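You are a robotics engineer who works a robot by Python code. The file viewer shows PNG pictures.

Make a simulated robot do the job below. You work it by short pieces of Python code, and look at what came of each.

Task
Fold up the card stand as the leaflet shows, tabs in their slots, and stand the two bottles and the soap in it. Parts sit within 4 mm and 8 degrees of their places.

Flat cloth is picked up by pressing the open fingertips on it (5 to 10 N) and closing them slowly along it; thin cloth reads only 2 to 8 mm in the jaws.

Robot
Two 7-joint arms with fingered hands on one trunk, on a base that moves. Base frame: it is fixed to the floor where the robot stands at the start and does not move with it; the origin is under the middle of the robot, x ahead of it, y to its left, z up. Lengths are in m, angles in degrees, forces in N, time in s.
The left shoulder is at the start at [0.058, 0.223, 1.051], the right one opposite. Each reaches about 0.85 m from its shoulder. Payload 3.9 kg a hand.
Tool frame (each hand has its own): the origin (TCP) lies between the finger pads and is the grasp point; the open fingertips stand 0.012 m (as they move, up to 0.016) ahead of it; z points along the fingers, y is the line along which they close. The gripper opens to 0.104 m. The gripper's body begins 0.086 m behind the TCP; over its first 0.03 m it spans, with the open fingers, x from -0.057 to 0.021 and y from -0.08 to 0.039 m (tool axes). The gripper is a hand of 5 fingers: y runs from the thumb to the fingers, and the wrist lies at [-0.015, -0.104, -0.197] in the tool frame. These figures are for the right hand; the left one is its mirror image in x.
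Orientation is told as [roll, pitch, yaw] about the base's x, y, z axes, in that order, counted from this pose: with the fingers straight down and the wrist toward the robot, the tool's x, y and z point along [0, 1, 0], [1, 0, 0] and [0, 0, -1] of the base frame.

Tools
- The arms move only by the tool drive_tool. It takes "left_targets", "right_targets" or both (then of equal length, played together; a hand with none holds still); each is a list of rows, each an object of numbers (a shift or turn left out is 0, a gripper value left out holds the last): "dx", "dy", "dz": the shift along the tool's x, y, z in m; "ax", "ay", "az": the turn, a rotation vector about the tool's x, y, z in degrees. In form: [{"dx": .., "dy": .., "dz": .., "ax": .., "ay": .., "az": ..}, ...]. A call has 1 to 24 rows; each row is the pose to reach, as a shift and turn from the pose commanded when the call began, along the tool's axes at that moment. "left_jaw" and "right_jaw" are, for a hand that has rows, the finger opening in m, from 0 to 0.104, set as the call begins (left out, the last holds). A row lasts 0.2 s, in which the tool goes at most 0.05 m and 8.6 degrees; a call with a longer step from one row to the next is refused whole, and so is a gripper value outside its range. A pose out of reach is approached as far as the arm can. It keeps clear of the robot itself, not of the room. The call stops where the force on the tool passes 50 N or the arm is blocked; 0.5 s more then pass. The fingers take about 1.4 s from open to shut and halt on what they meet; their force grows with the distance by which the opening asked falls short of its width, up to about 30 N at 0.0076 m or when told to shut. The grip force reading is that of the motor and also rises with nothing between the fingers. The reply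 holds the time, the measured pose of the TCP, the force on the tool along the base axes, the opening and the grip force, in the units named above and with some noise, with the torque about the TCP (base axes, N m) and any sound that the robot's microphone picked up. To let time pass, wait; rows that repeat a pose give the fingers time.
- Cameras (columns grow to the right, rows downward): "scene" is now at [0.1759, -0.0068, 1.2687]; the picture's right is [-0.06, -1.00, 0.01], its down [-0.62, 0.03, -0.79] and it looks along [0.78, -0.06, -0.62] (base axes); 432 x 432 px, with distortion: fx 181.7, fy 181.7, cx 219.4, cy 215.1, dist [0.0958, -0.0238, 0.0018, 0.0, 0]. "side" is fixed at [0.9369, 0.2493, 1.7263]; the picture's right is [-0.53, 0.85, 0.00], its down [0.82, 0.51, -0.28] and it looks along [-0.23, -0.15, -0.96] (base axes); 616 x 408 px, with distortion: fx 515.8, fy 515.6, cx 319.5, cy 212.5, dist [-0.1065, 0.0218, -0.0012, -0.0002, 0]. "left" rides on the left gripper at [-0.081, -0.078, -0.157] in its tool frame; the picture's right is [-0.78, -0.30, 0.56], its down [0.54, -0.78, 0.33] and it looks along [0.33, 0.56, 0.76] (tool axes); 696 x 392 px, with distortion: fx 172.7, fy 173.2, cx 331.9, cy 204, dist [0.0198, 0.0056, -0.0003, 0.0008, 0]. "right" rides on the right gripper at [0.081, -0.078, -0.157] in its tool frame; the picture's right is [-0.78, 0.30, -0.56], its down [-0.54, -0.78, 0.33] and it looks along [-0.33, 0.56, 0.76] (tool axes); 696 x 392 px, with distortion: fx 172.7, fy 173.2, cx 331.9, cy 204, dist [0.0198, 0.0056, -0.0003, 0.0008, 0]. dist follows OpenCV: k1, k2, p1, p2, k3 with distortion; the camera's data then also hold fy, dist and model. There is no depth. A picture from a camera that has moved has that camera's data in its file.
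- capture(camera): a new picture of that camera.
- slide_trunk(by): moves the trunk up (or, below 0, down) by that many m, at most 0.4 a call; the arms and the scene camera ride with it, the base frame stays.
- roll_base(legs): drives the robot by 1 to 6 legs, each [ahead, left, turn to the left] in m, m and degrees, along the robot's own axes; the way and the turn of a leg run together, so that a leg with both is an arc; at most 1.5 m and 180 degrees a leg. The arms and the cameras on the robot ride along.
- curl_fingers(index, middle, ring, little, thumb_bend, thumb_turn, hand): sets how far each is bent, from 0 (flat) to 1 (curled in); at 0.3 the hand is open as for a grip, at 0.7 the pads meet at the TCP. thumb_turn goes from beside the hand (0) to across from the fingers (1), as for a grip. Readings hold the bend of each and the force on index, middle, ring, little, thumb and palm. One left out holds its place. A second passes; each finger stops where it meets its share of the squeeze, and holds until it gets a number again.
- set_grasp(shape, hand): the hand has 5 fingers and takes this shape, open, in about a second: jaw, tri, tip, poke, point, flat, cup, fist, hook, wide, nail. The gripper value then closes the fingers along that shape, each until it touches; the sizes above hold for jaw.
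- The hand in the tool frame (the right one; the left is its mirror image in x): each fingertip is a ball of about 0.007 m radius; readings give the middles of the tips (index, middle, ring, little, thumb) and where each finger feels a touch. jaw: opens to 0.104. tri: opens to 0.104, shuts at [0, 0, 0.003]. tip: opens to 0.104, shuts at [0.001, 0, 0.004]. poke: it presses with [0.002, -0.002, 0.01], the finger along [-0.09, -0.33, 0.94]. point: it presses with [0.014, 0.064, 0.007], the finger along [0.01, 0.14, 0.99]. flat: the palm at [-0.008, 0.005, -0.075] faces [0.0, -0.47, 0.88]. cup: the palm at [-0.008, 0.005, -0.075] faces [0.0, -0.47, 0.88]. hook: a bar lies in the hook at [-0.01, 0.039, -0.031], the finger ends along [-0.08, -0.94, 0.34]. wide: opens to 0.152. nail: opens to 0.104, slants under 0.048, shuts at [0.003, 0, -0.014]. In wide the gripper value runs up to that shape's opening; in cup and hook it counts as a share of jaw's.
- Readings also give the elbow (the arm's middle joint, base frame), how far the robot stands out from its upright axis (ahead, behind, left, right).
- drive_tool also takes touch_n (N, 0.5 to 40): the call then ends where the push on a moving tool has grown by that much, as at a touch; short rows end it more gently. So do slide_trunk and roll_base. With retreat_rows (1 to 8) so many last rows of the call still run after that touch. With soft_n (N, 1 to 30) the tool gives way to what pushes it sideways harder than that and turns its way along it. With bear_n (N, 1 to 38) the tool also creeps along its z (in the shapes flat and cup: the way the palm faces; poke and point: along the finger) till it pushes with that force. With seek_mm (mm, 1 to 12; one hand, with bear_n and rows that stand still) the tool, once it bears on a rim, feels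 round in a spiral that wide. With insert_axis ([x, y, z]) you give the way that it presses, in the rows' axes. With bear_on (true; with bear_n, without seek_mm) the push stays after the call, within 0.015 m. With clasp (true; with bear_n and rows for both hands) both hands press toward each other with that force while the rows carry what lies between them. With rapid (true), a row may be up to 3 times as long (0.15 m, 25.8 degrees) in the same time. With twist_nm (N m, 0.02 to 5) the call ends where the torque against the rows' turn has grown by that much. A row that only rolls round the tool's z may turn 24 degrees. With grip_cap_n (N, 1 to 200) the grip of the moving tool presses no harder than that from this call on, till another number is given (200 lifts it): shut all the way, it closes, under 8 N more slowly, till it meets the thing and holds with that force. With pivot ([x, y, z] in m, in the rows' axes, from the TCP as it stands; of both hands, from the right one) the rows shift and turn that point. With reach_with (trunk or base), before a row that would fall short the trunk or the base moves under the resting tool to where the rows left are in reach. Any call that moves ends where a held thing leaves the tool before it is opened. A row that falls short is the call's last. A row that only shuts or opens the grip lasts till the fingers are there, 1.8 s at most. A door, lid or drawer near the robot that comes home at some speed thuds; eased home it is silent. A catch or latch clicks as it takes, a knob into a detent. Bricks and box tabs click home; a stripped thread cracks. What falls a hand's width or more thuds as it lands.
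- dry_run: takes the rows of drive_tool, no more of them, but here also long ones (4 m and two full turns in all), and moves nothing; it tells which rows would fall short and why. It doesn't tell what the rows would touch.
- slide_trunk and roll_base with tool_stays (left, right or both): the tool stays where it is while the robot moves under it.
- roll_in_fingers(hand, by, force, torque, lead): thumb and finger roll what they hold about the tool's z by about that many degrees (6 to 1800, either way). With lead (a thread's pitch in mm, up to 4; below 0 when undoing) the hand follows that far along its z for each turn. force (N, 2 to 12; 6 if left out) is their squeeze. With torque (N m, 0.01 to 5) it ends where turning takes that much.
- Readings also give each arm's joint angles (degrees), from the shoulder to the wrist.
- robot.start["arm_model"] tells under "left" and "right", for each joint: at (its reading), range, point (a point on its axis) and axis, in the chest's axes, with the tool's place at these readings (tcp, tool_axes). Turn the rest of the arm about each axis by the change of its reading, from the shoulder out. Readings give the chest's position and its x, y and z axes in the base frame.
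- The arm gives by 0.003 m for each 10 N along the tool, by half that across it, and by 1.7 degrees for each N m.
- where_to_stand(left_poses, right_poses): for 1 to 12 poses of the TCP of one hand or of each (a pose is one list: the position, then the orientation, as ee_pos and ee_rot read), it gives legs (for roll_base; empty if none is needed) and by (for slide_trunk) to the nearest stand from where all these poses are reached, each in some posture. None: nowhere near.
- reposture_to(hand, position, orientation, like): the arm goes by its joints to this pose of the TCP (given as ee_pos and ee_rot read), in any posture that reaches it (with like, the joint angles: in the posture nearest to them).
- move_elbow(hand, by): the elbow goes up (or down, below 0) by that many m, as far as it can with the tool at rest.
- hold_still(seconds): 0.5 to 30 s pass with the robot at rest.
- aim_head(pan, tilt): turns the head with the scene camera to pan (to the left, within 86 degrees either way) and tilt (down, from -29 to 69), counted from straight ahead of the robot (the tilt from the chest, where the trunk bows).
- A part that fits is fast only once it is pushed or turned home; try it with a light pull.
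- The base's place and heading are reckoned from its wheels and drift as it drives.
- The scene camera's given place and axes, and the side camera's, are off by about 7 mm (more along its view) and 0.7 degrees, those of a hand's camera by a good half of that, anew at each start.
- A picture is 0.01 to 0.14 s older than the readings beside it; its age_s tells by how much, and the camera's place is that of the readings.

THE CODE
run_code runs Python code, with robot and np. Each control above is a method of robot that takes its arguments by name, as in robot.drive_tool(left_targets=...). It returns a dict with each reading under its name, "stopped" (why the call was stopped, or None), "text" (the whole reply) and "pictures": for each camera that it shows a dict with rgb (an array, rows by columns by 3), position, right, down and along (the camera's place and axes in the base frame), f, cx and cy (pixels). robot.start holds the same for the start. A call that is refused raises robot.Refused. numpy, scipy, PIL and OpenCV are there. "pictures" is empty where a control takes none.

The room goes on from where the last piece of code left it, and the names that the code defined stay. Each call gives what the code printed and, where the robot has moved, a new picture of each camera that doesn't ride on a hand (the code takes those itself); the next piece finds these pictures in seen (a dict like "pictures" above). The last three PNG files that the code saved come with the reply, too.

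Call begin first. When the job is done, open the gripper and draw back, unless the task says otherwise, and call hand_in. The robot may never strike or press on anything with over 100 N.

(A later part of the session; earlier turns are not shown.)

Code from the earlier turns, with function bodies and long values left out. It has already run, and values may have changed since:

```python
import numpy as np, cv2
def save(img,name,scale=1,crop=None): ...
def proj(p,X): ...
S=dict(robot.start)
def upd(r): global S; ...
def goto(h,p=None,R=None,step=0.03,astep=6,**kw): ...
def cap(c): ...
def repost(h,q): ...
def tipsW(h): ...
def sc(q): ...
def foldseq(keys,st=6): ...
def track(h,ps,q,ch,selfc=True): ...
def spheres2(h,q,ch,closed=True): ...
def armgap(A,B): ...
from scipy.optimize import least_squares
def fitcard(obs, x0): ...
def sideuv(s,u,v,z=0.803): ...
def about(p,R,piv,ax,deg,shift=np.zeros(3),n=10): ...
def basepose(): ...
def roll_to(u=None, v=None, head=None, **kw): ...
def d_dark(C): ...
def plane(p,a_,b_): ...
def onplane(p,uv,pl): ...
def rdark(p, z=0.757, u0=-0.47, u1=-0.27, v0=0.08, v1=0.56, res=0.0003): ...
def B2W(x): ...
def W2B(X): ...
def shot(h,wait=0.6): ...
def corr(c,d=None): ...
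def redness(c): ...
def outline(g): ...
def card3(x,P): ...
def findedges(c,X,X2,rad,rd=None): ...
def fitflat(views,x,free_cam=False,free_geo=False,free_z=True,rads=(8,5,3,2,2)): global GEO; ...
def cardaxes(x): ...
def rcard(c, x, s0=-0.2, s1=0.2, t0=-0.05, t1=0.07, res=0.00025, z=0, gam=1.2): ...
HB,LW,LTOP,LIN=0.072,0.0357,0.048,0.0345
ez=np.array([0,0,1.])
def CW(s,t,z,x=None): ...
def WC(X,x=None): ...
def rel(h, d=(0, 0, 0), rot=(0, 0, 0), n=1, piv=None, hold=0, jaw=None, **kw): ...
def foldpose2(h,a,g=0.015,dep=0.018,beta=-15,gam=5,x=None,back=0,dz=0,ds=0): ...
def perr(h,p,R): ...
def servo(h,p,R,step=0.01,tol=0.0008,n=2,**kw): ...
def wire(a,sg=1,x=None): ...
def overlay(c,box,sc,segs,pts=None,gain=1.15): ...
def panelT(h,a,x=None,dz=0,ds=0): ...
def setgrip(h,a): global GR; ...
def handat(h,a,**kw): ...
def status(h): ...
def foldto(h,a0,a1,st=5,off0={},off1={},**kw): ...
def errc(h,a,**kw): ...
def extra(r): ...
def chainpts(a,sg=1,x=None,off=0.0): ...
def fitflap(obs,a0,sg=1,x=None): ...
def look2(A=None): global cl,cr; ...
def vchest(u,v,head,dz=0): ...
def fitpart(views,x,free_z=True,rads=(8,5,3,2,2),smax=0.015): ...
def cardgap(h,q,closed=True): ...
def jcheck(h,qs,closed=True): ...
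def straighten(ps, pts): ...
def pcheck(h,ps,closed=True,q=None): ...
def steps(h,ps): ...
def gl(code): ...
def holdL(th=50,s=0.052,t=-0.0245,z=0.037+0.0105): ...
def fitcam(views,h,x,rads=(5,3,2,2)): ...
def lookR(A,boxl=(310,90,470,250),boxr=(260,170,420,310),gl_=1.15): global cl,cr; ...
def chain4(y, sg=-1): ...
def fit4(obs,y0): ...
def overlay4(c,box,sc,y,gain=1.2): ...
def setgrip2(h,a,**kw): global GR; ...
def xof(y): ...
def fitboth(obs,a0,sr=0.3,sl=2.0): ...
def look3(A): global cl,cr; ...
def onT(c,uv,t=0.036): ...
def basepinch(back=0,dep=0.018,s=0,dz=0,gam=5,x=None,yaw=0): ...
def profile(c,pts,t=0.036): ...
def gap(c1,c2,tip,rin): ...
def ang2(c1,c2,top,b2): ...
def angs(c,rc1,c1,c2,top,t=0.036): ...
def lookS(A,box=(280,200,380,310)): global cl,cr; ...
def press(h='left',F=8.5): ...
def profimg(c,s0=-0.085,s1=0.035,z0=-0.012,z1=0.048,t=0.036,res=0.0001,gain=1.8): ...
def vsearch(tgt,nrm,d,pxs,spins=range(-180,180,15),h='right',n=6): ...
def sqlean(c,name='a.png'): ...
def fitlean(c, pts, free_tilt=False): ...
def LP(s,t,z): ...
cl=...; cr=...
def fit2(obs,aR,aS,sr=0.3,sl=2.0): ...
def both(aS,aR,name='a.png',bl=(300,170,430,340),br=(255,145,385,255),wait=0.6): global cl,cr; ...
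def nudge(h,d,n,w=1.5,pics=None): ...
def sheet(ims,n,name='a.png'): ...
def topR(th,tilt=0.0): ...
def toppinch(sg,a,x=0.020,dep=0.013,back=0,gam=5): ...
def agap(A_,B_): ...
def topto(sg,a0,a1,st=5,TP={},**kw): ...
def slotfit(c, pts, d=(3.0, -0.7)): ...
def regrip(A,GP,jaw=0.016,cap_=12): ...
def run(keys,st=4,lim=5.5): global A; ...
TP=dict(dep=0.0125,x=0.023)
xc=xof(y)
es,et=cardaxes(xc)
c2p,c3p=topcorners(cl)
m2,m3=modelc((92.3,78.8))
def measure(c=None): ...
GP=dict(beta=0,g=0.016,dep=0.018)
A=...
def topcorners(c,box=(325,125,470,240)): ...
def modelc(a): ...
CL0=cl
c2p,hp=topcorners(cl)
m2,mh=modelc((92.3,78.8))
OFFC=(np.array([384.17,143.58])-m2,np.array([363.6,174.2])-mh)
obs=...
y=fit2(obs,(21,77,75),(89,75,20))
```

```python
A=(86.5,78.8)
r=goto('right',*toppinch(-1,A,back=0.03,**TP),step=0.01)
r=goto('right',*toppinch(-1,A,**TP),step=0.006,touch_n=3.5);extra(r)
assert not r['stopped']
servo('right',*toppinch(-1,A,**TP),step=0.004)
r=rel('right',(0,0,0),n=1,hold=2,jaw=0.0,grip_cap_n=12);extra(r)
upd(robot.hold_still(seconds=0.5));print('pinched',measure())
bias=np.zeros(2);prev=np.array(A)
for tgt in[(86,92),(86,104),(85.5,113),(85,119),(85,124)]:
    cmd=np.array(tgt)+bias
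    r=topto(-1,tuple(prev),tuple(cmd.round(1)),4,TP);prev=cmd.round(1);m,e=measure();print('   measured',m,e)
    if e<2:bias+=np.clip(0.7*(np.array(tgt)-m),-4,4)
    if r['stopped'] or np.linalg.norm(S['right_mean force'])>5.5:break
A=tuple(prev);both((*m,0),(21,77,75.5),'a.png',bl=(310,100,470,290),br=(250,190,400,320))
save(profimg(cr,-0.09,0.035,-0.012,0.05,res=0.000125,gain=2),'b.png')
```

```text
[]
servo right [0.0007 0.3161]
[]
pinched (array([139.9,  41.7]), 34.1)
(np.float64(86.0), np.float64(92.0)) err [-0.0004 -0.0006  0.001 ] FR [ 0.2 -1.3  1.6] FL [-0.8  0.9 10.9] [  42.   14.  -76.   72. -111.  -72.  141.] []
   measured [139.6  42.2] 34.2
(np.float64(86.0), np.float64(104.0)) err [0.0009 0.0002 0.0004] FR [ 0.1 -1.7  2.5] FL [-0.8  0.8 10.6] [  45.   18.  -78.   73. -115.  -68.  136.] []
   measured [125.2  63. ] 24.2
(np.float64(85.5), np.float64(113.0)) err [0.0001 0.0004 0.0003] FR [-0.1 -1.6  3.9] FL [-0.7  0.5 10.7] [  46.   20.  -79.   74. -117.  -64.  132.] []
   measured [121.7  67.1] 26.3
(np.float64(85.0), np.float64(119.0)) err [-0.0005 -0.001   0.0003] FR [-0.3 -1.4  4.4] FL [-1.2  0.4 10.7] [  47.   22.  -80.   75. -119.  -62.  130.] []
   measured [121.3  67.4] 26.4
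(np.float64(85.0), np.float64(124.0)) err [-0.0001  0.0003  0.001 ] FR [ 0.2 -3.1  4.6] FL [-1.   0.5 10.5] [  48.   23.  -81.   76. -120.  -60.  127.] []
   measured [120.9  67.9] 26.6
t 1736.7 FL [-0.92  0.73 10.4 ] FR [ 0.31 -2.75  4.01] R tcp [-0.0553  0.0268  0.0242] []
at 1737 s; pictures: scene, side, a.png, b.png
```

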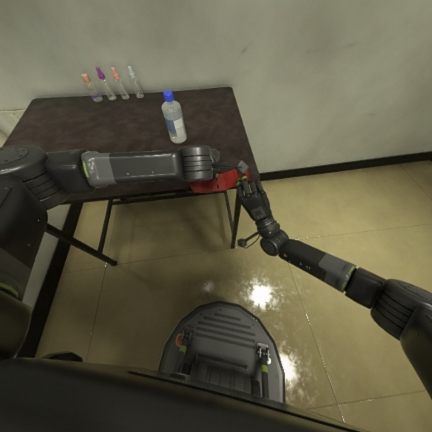

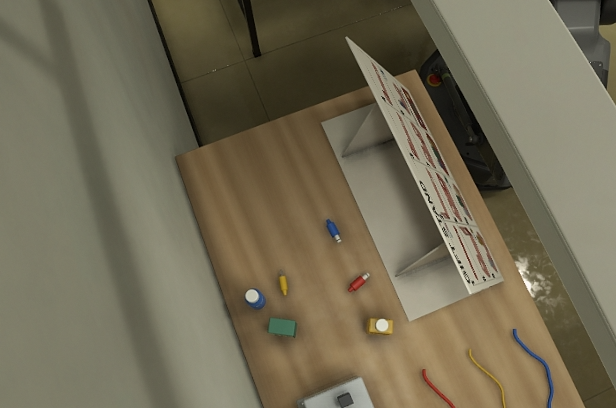

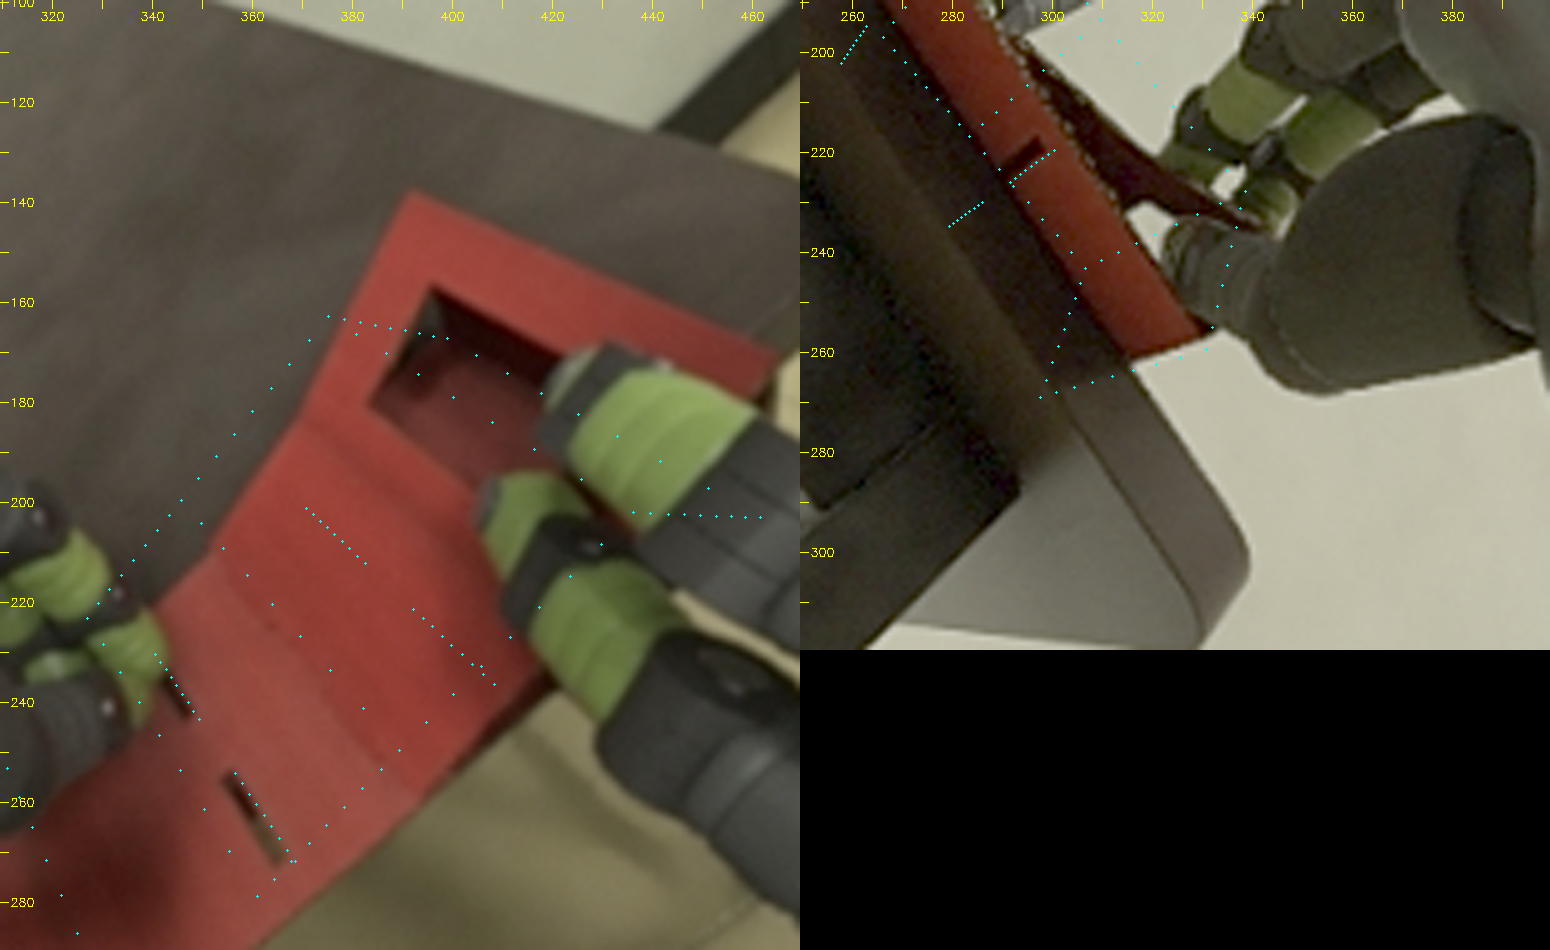

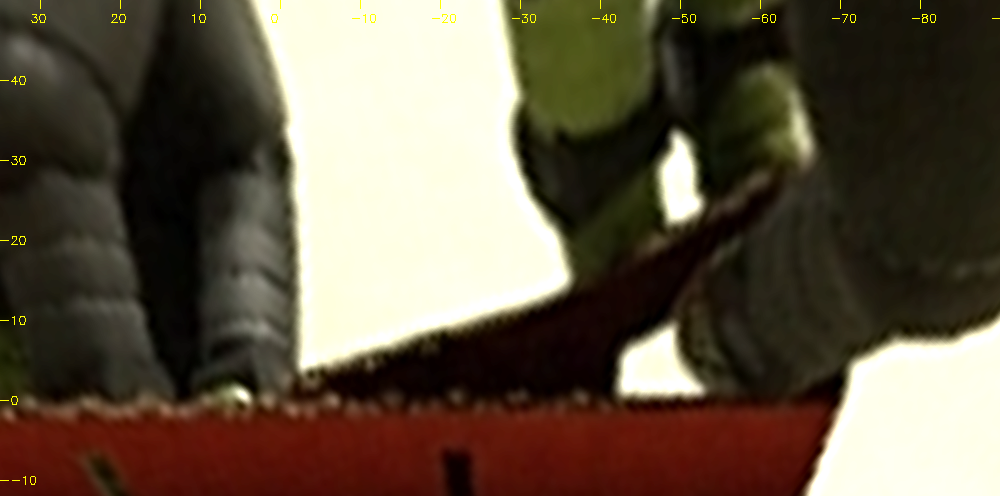

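```python
def c1meas(c=None):
    c=cap('left') if c is None else c;x0,y0,x1,y1=(360,125,420,175)
    im=cv2.resize(c['rgb'][y0:y1,x0:x1],None,fx=4,fy=4,interpolation=cv2.INTER_CUBIC).astype(float);red=im[...,0]-(im[...,1]+im[...,2])/2
    ys,xs=np.nonzero(red>0.55*np.percentile(red,97));P=np.c_[(xs+.5)/4-.5+x0,(ys+.5)/4-.5+y0];v=P@np.array([-0.15,-1]);a=P[v>v.max()-0.4].mean(0)
    o=least_squares(lambda u:proj(corr(CL0),chainpts((u[0],85,90),-1,XC0,0.001)[(1,-1)])[0]+OFFC[0]-a,[88.]);return round(float(o.x[0]),1),round(float(np.abs(o.fun).max()),1)
XC0=xc.copy();print(c1meas(CL0),c1meas(cl))
xc[:3]+=0.003*es
A=(80,129);print(perr('right',*toppinch(-1,A,**TP)))
keys=[A,(86,105),(88,80),(90,52),(106,33),(123,17)]
Q=pcheck('right',[toppinch(-1,a,**TP) for a in foldseq(keys,5)]);print(Q.max(0).round())
for a1 in keys[1:]:
    r=topto(-1,A,a1,5,TP);A=a1;print('   c1',c1meas())
    if r['stopped'] or np.linalg.norm(S['right_mean force'])>6:break
both((*A,5),(21,77,75.5),'a.png',bl=(310,100,470,290),br=(240,190,400,330))
save(profimg(cr,-0.09,0.035,-0.012,0.09,res=0.00015,gain=2),'b.png')
```

```text
(87.1, 0.6) (78.7, 1.4)
(np.float64(0.0014648051164784929), np.float64(0.2055938504973037))
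right 25 err 0.0001 marg 17.4 clear [ 0.677  0.618  0.946 -0.006  0.089] card 0.007 arm 0.047 q [ 36.   2. -68.  72. -98. -79. 155.]
[ 48.  23. -67.  75. -97. -60. 155.]
(86, 105) err [ 0.0004  0.0001 -0.0014] FR [ 0.3 -0.8  4.3] FL [-1.   0.4 10.5] [  45.   18.  -78.   73. -116.  -68.  136.] []
   c1 (88.2, 1.3)
(88, 80) err [-0.0002  0.0003  0.0006] FR [-0.1 -1.7  2.9] FL [-1.4  1.1 10.4] [  41.   11.  -74.   72. -108.  -74.  144.] []
   c1 (89.4, 1.2)
(90, 52) err [-0.0002  0.001   0.0009] FR [-0.1 -0.9  3.8] FL [-1.5  0.3 10.2] [ 36.   5. -67.  75. -98. -78. 153.] []
   c1 (93.6, 0.2)
(106, 33) err [ 0.0007 -0.0002 -0.0012] FR [0.  1.2 1.9] FL [-1.1  0.6 10.3] [ 36.   3. -67.  74. -98. -78. 155.] []
   c1 (113.1, 0.0)
(123, 17) err [ 0.0001  0.0004 -0.0011] FR [-1.1  0.   0.2] FL [-0.6  0.6 10.5] [ 36.   2. -68.  72. -99. -79. 155.] []
   c1 (131.0, 1.0)
t 1749.2 FL [-1.33  0.82 10.4 ] FR [-0.42  0.88  0.87] R tcp [-0.0344  0.0267  0.042 ] []
at 1749 s; pictures: scene, side, a.png, b.png
```

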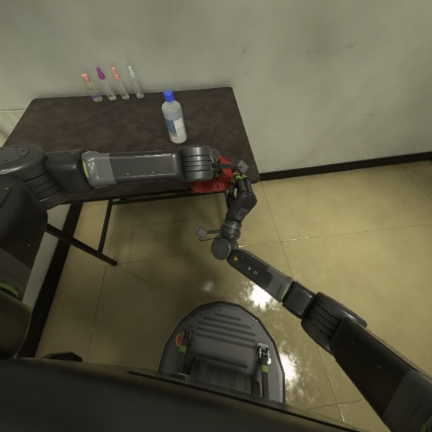

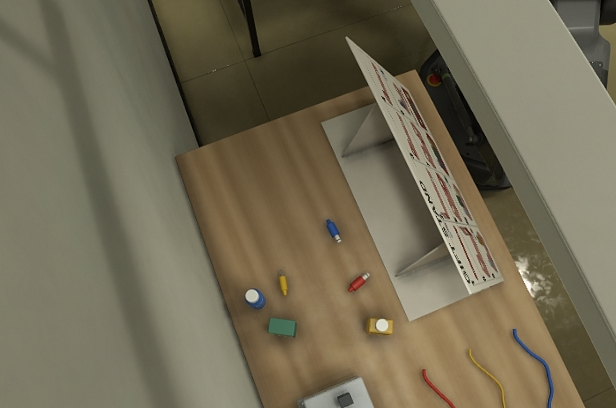

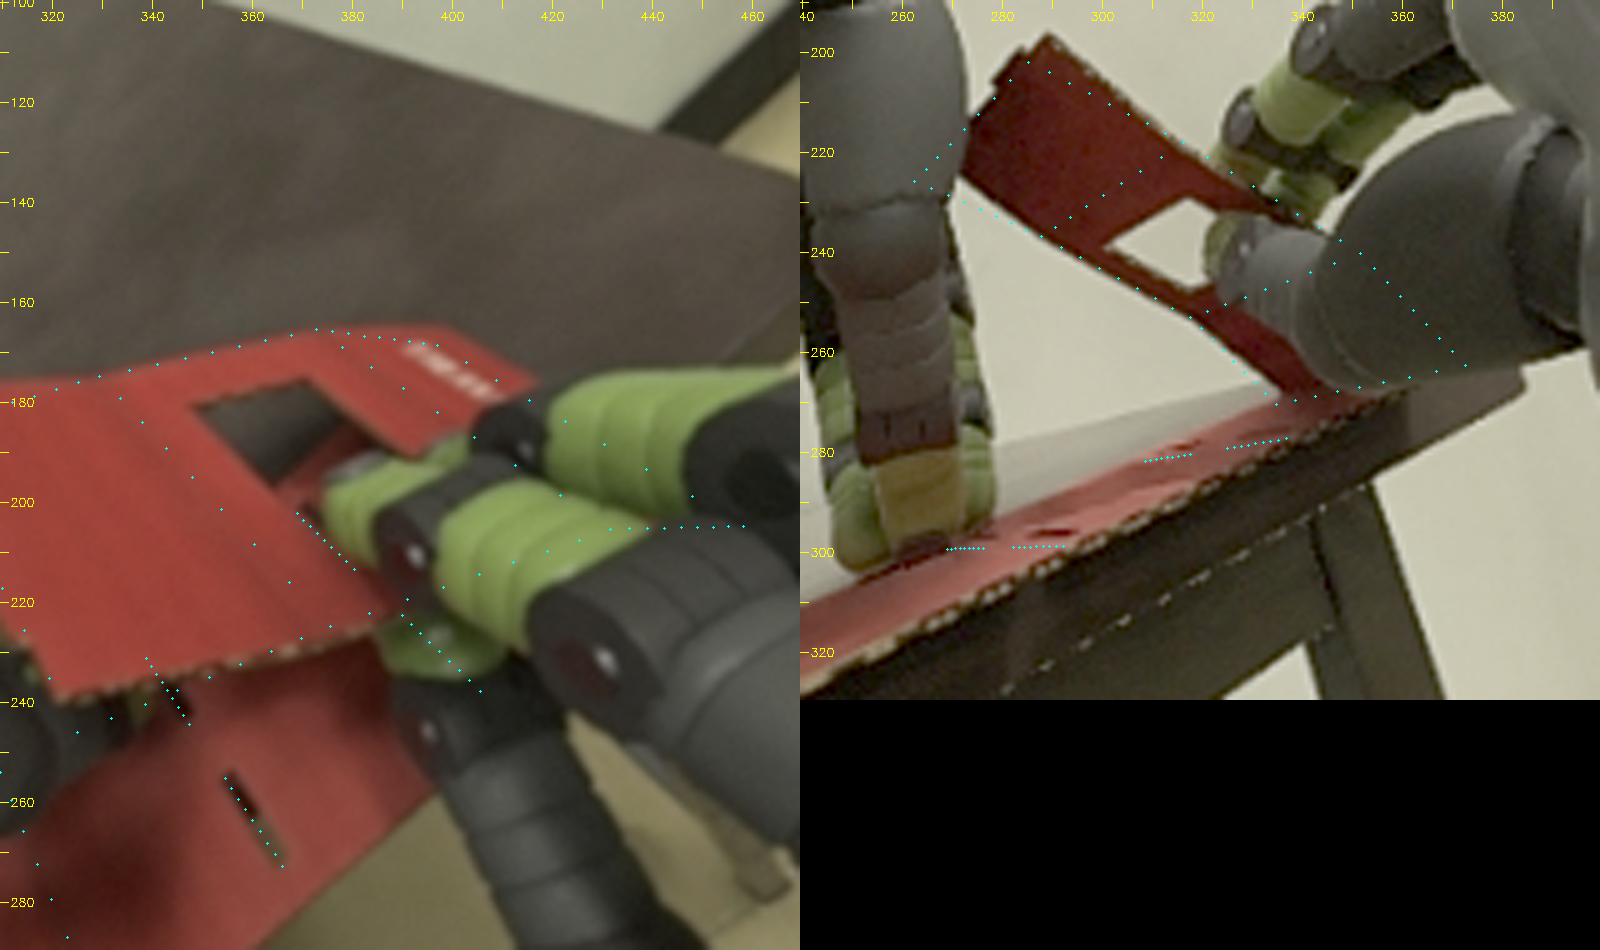

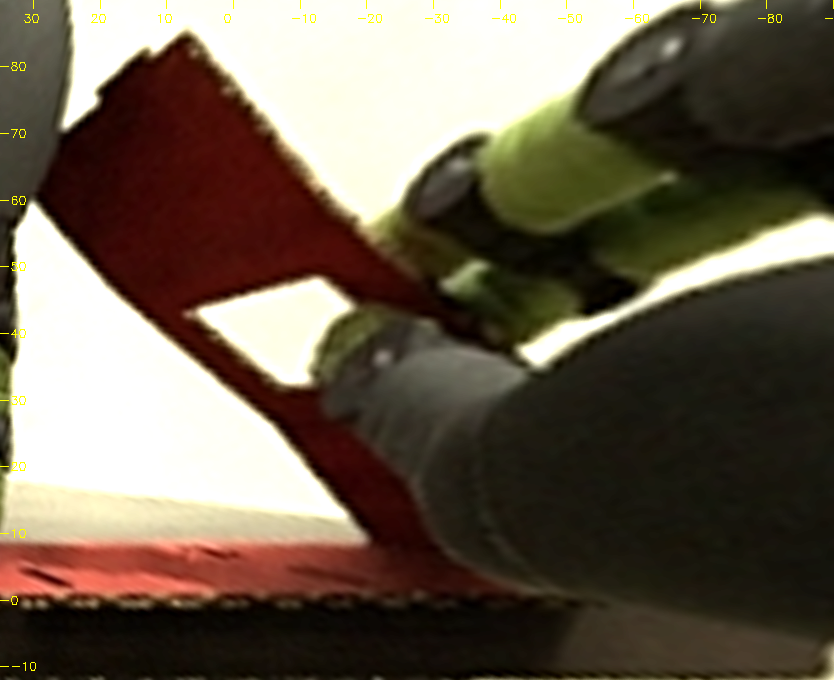

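```python
b1=0
for tgt in[(106,33),(92,50),(89,80),(87,102),(86.5,114),(86,120),(86,124)]:
    cmd=(round(tgt[0]+b1,1),round(tgt[1]-b1,1))
    r=topto(-1,A,cmd,4,TP);A=cmd;m,e=c1meas();print('   c1',m,e)
    if tgt[0]<95 and e<2:b1+=float(np.clip(0.6*(tgt[0]-m),-2.5,2.5))
    if r['stopped'] or np.linalg.norm(S['right_mean force'])>7:break
both((*A,0),(21,77,75.5),'a.png',bl=(310,100,470,290),br=(250,190,400,320))
save(profimg(cr,-0.09,0.035,-0.012,0.05,res=0.000125,gain=2),'b.png')
```

```text
(106, 33) err [-0.0006 -0.0005  0.0005] FR [0.1 0.4 1.1] FL [-1.   0.3 10.3] [ 36.   3. -67.  74. -98. -78. 155.] []
   c1 122.0 8.2
(92, 50) err [ 0.0018 -0.0005  0.0023] FR [0.9 0.6 3.9] FL [-1.3  0.2  9.9] [ 36.   5. -67.  75. -98. -77. 153.] []
   c1 104.3 1.9
(86.5, 82.5) err [-0.0021  0.0009 -0.0014] FR [ 0.8 -1.1  3.1] FL [-1.   0.9 10.4] [  40.   12.  -73.   72. -109.  -74.  144.] []
   c1 90.0 0.9
(83.9, 105.1) err [0.0001 0.0006 0.0008] FR [0.6 1.4 3.8] FL [-0.7  0.2 10.2] [  44.   17.  -77.   73. -115.  -68.  136.] []
   c1 89.9 1.2
(81.7, 118.8) err [-0.0003 -0.0002 -0.0001] FR [0.3 0.9 5.5] FL [-0.5 -0.   9.9] [  46.   20.  -80.   74. -118.  -64.  132.] []
   c1 86.5 1.1
(81.2, 124.8) err [-0.     -0.0009  0.0003] FR [0.5 1.  6. ] FL [-1.1 -0.2 10. ] [  48.   22.  -80.   75. -120.  -61.  129.] []
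   c1 88.7 1.1
(79.5, 130.5) err [ 0.0004 -0.0001  0.0026] FR [ 0.6 -1.2  6.3] FL [-0.8  0.3 10.2] [  48.   24.  -81.   76. -121.  -59.  127.] []
   c1 86.2 1.3
t 1766.2 FL [-0.85  0.4  10.3 ] FR [ 0.45 -1.35  6.07] R tcp [-0.0584  0.0264  0.0248] []
at 1766 s; pictures: scene, side, a.png, b.png
```

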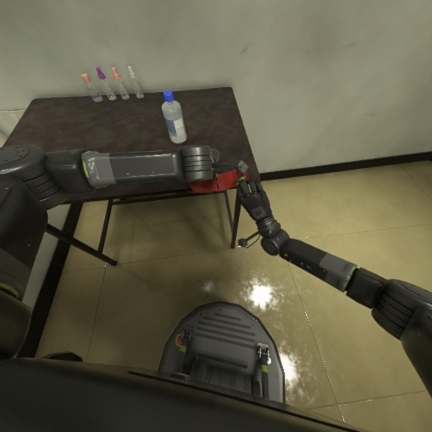

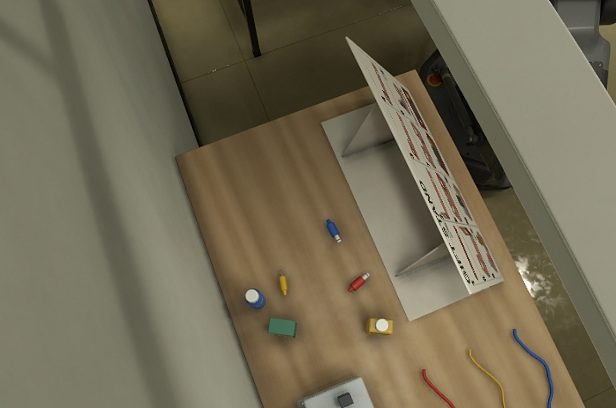

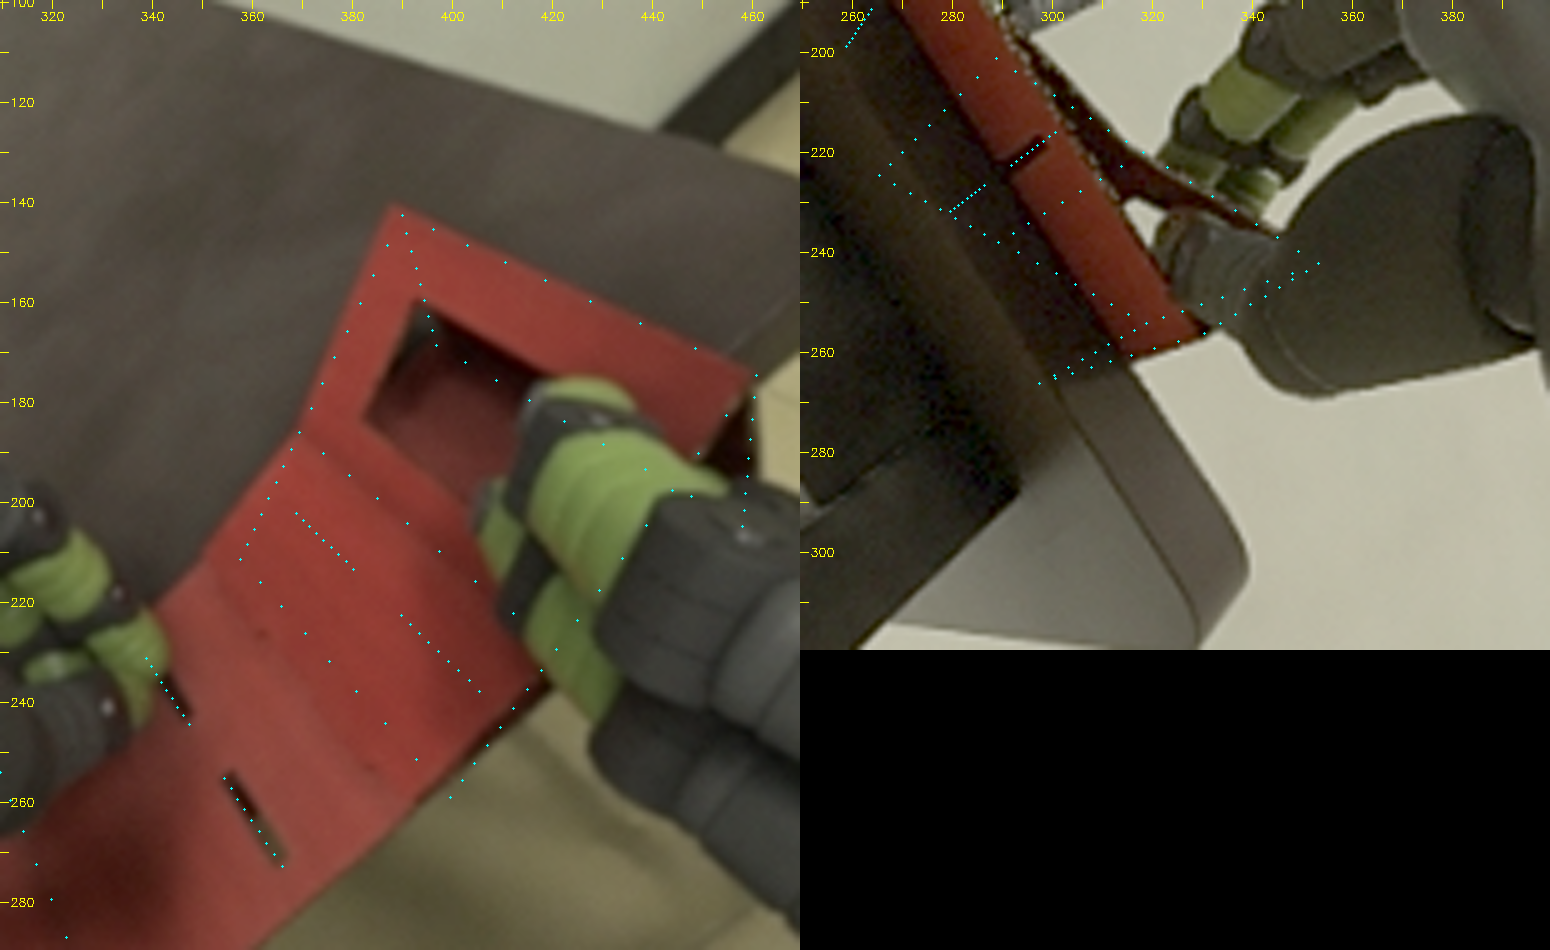

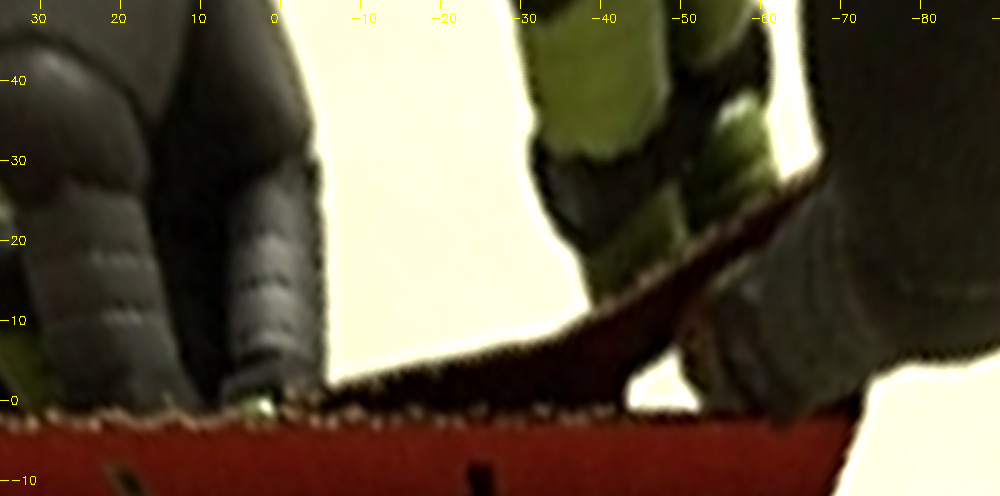

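```python
for cmd in[(82,112),(84,99)]:
    r=topto(-1,A,cmd,4,TP);A=cmd;print('   c1',c1meas())
r=rel('right',(0,0,0),n=1,hold=3,jaw=0.016);r=rel('right',0.035*et+0.003*ez,n=4);extra(r)
A=(91,93,-3);GP=dict(beta=0,g=0.0195,dep=0.018)
r=goto('right',*foldpose2('right',A,back=0.04,**GP),step=0.012)
both(A,(21,77,75.5),'a.png',bl=(310,100,470,290),br=(250,190,400,320));print(measure(cl),c1meas(cl))
save(profimg(cr,-0.09,0.035,-0.012,0.05,res=0.000125,gain=2),'b.png')
```

```text
(82, 112) err [ 0.0001  0.0004 -0.0012] FR [ 0.2 -0.3  5.4] FL [-1.   0.3 10.1] [  45.   18.  -79.   73. -117.  -66.  134.] []
   c1 (88.6, 1.2)
(84, 99) err [-0.0003  0.     -0.0016] FR [ 0.2 -0.4  4.2] FL [-1.1  0.6 10.5] [  43.   15.  -76.   72. -113.  -70.  139.] []
   c1 (90.2, 1.1)
[]
t 1775.8 FL [-0.7   0.4  10.59] FR [0.13 0.22 0.16] R tcp [-0.0037  0.0615  0.0335] []
(array([ 86.7, 101.9]), 1.0) (91.2, 0.8)
at 1776 s; pictures: scene, side, a.png, b.png
```

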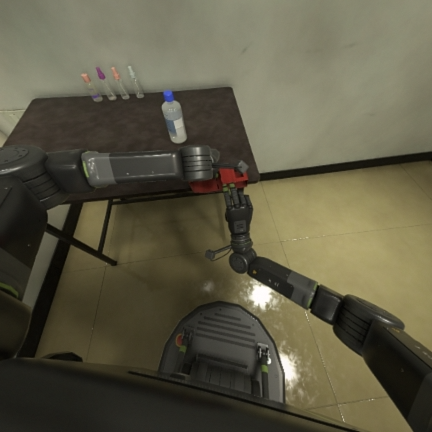

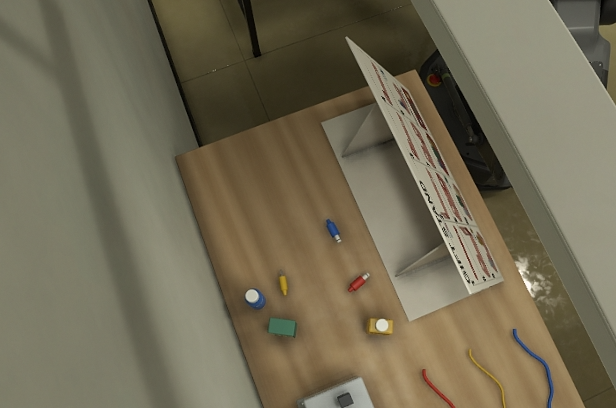

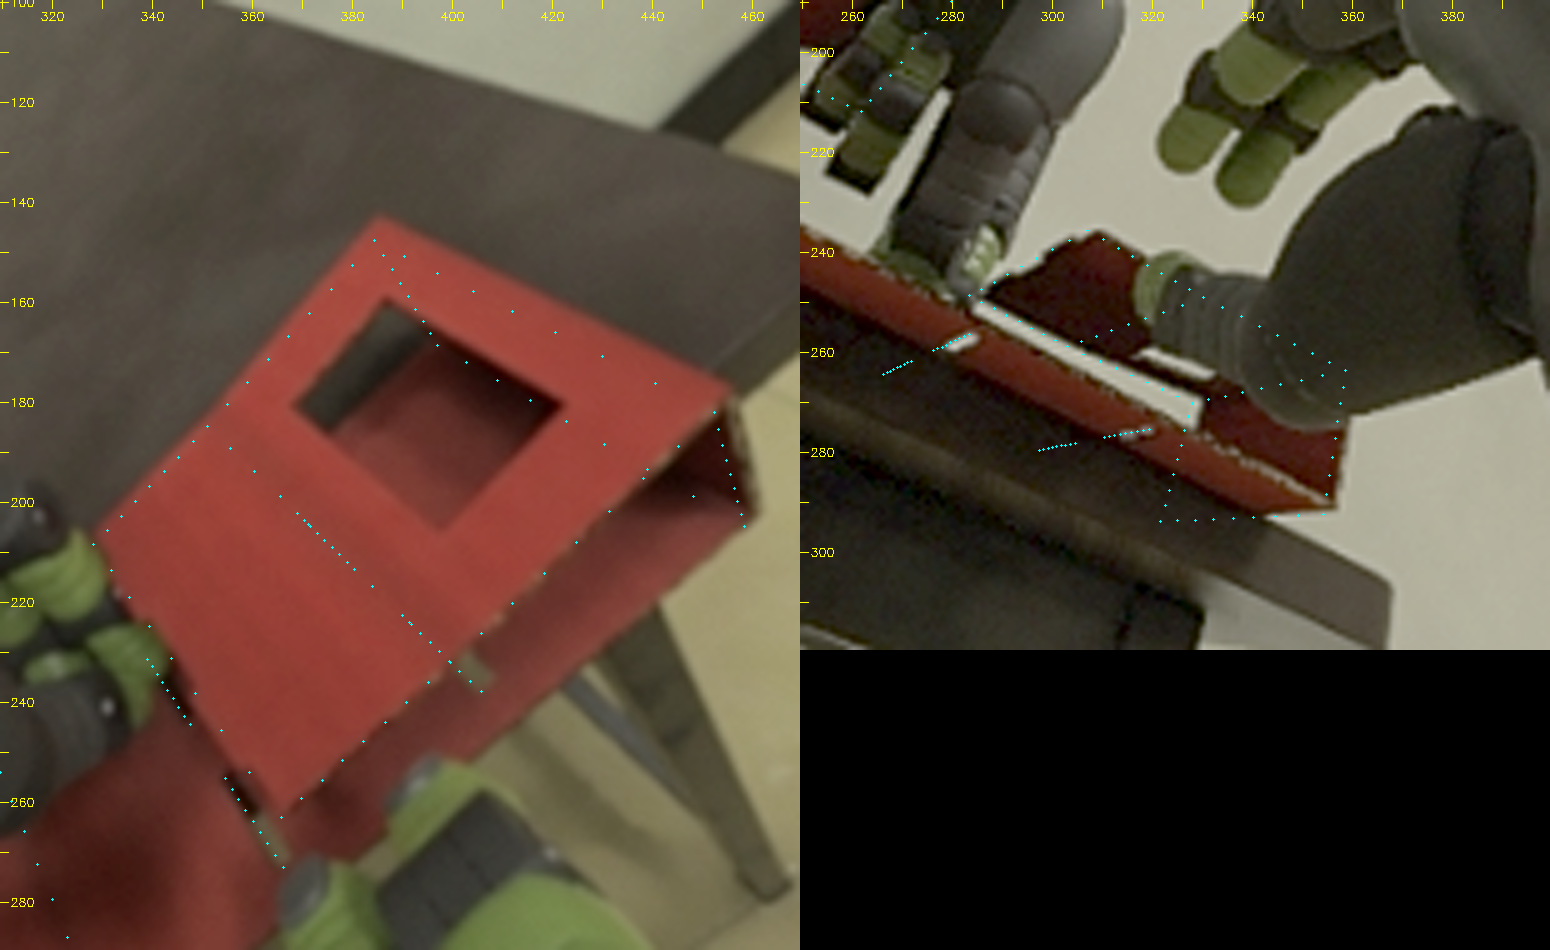

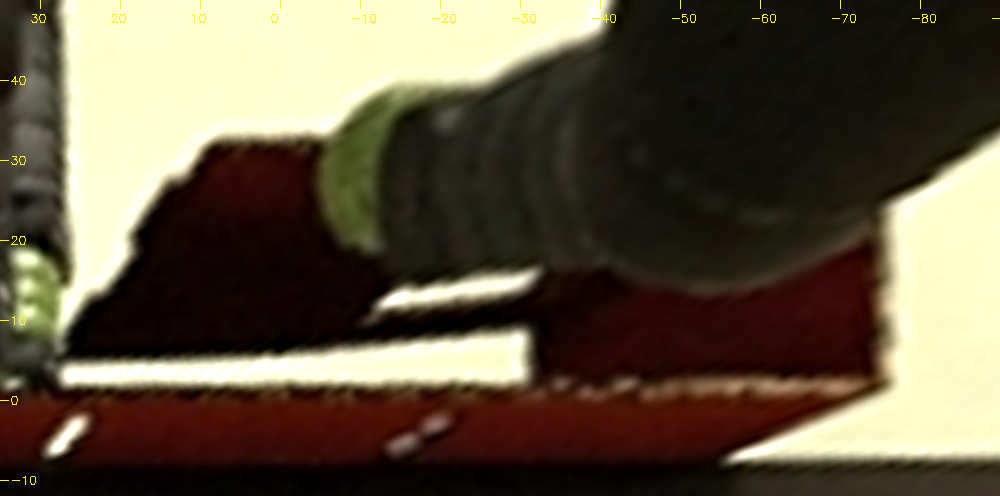

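```python
def c3corner(c,box=(325,150,380,200)):
    x0,y0,x1,y1=box;im=cv2.resize(c['rgb'][y0:y1,x0:x1],None,fx=4,fy=4,interpolation=cv2.INTER_CUBIC).astype(float);red=im[...,0]-(im[...,1]+im[...,2])/2
    ys,xs=np.nonzero(red>0.55*np.percentile(red,97));P=np.c_[(xs+.5)/4-.5+x0,(ys+.5)/4-.5+y0];v=P@np.array([-1,-0.35]);return P[v>v.max()-0.4].mean(0)
OFF3=np.array([345.42,175.08])-proj(corr(CL0),chainpts((92.3,78.8,90),-1,XC0,0.001)[(2,-1)])[0]
def meas2():
    c=cap('left');a1,e1=c1meas(c);b=c3corner(c)
    o=least_squares(lambda u:proj(corr(CL0),chainpts((a1,u[0],90),-1,XC0,0.001)[(2,-1)])[0]+OFF3-b,[85.]);return np.array([a1,round(float(o.x[0]),1)]),e1,round(float(np.abs(o.fun).max()),1)
xc[:3]+=-0.001*es+0.002*ez
A=(91,94,-3)
if regrip(A,GP):
    print('c1',c1meas());bias=np.zeros(2)
    for tgt in[(89,91,20),(88,90,42),(87,88,60),(86,86.5,74),(86,86,86)]:
        cmd=(round(tgt[0]+bias[0],1),round(tgt[1]+bias[1],1),tgt[2])
        ok=run([A,cmd],st=5);m,e1,e2=meas2();print('    meas',m,e1,e2)
        if tgt[2]>=55 and e2<2:bias+=np.clip(0.7*(np.array(tgt[:2])-m),-4,4)
        else:d_=np.clip(0.7*(tgt[0]-m[0]),-4,4);bias+=[d_,-d_]
        if not ok:break
print(bias)
both((*m,A[2]),(21,77,75.5),'a.png',bl=(310,100,470,290),br=(260,180,400,300))
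```

```text
STOP stopped in row 6 (right hand): the force on the tool changed by as much as was asked; the commanded pose now lies on the row's line, as far along as the tool got
touched; stop here
[0. 0.]
Traceback (most recent call last):
  File "code279", line 19, in <module>
    both((*m,A[2]),(21,77,75.5),'a.png',bl=(310,100,470,290),br=(260,180,400,300))
         ^^^^^^^^^
TypeError: Value after * must be an iterable, not float
at 1779 s; pictures: scene, side
```

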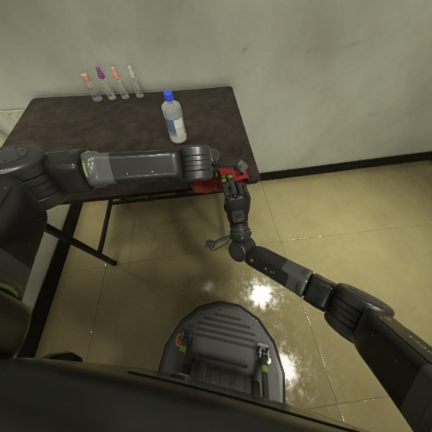

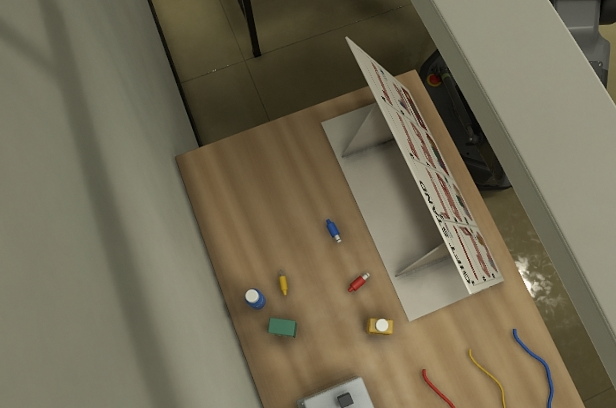

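```python
both(A,(21,77,75.5),'a.png',bl=(310,100,470,290),br=(250,190,400,320));print(S['right_finger forces'],S.get('right_touch'),[WC(p_).round(4) for p_ in tipsW('right')[[0,1,4]]],c1meas(cl),WC(foldpose2('right',A,**GP)[0]))
```

```text
t 1779.2 FL [ 0.04 -0.11  0.97] FR [-0.08  0.19  0.13] R tcp [-0.0049  0.0262  0.0291] []
[0.1, 0.1, 0.1, 0.0, 0.1, 0.0] [None, None, None, None, [-0.0006, -0.0301, -0.0112]] [array([0.0039, 0.0239, 0.0446]), array([-0.0129,  0.023 ,  0.0454]), array([-0.005 ,  0.0223,  0.0133])] (94.0, 2.0) [-0.0041  0.021   0.0296]
at 1779 s; pictures: scene, side, a.png
```

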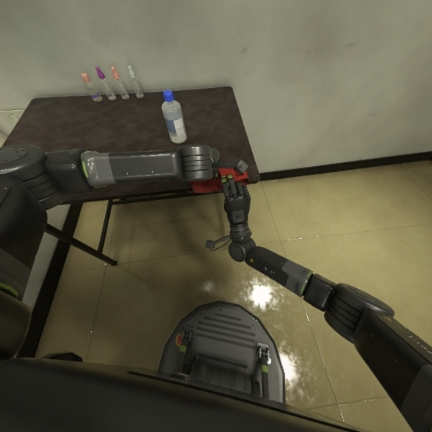

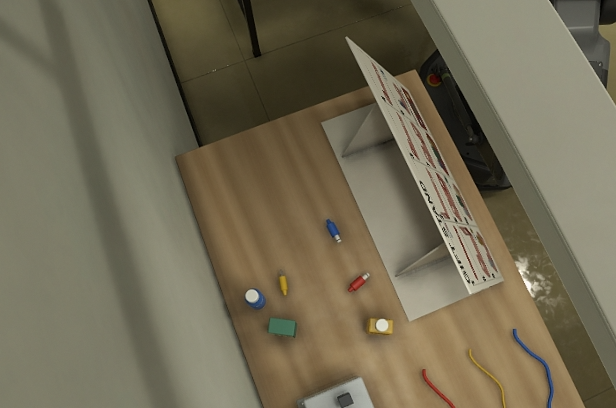

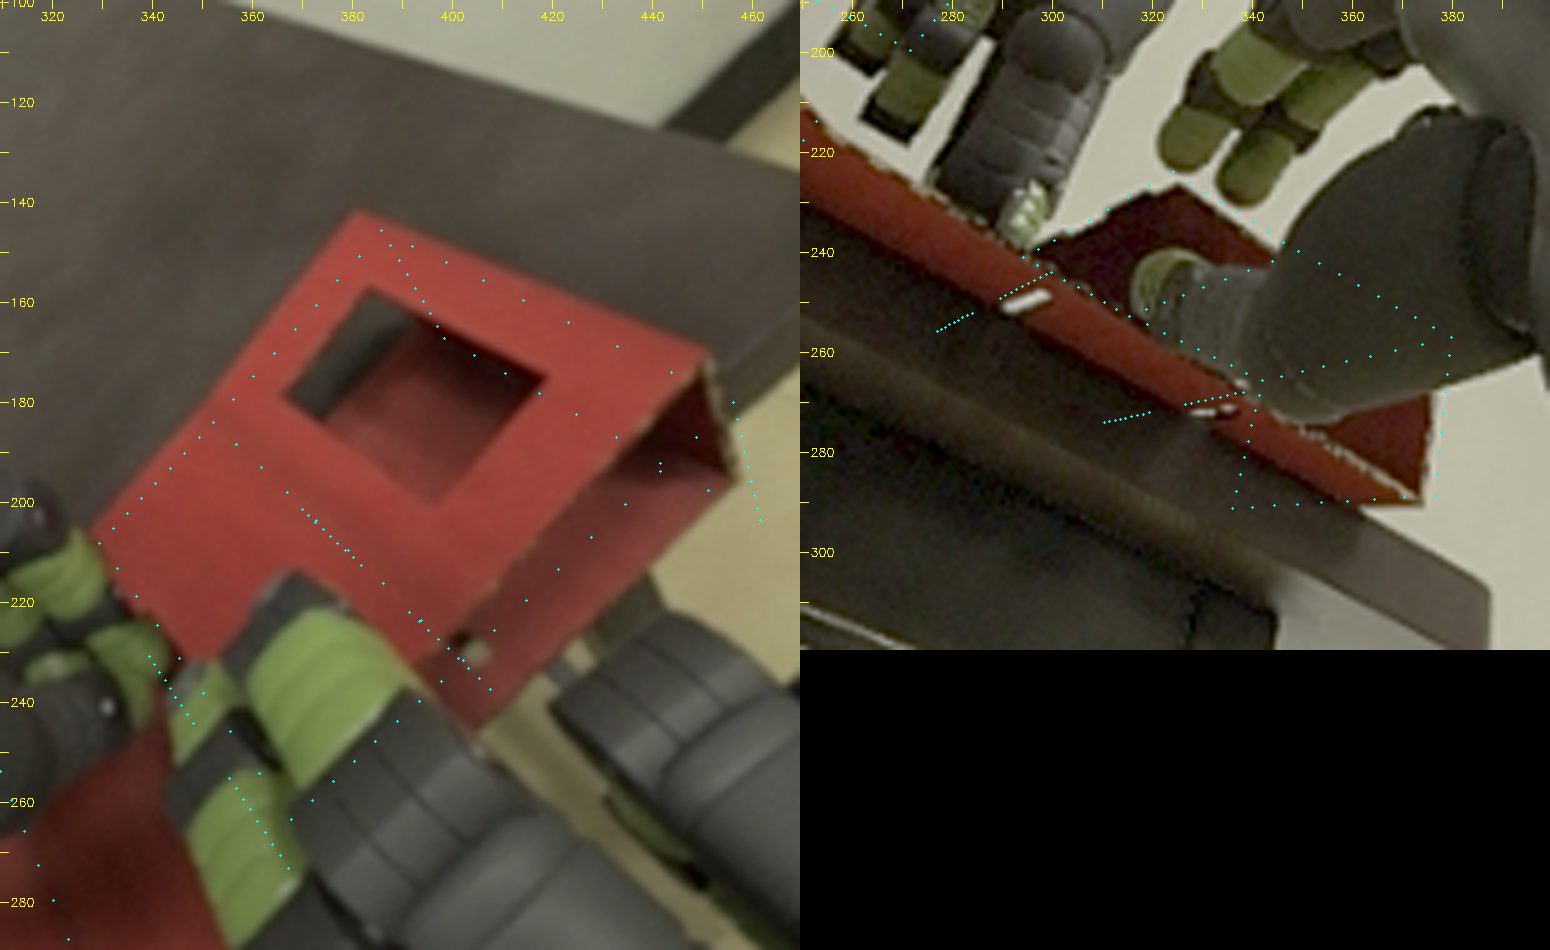

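```python
r=rel('right',0.03*et+0.003*ez,n=4);press(F=10)
both(A,(21,77,75.5),'a.png',bl=(310,100,470,290),br=(250,190,400,320))
```

```text
press left [2.  0.5 9.3] [ 0.0309 -0.0232  0.0091]
t 1784.7 FL [1.65 1.44 9.42] FR [-0.09 -0.06  0.1 ] R tcp [-0.0044  0.0555  0.031 ] []
at 1785 s; pictures: scene, side, a.png
```

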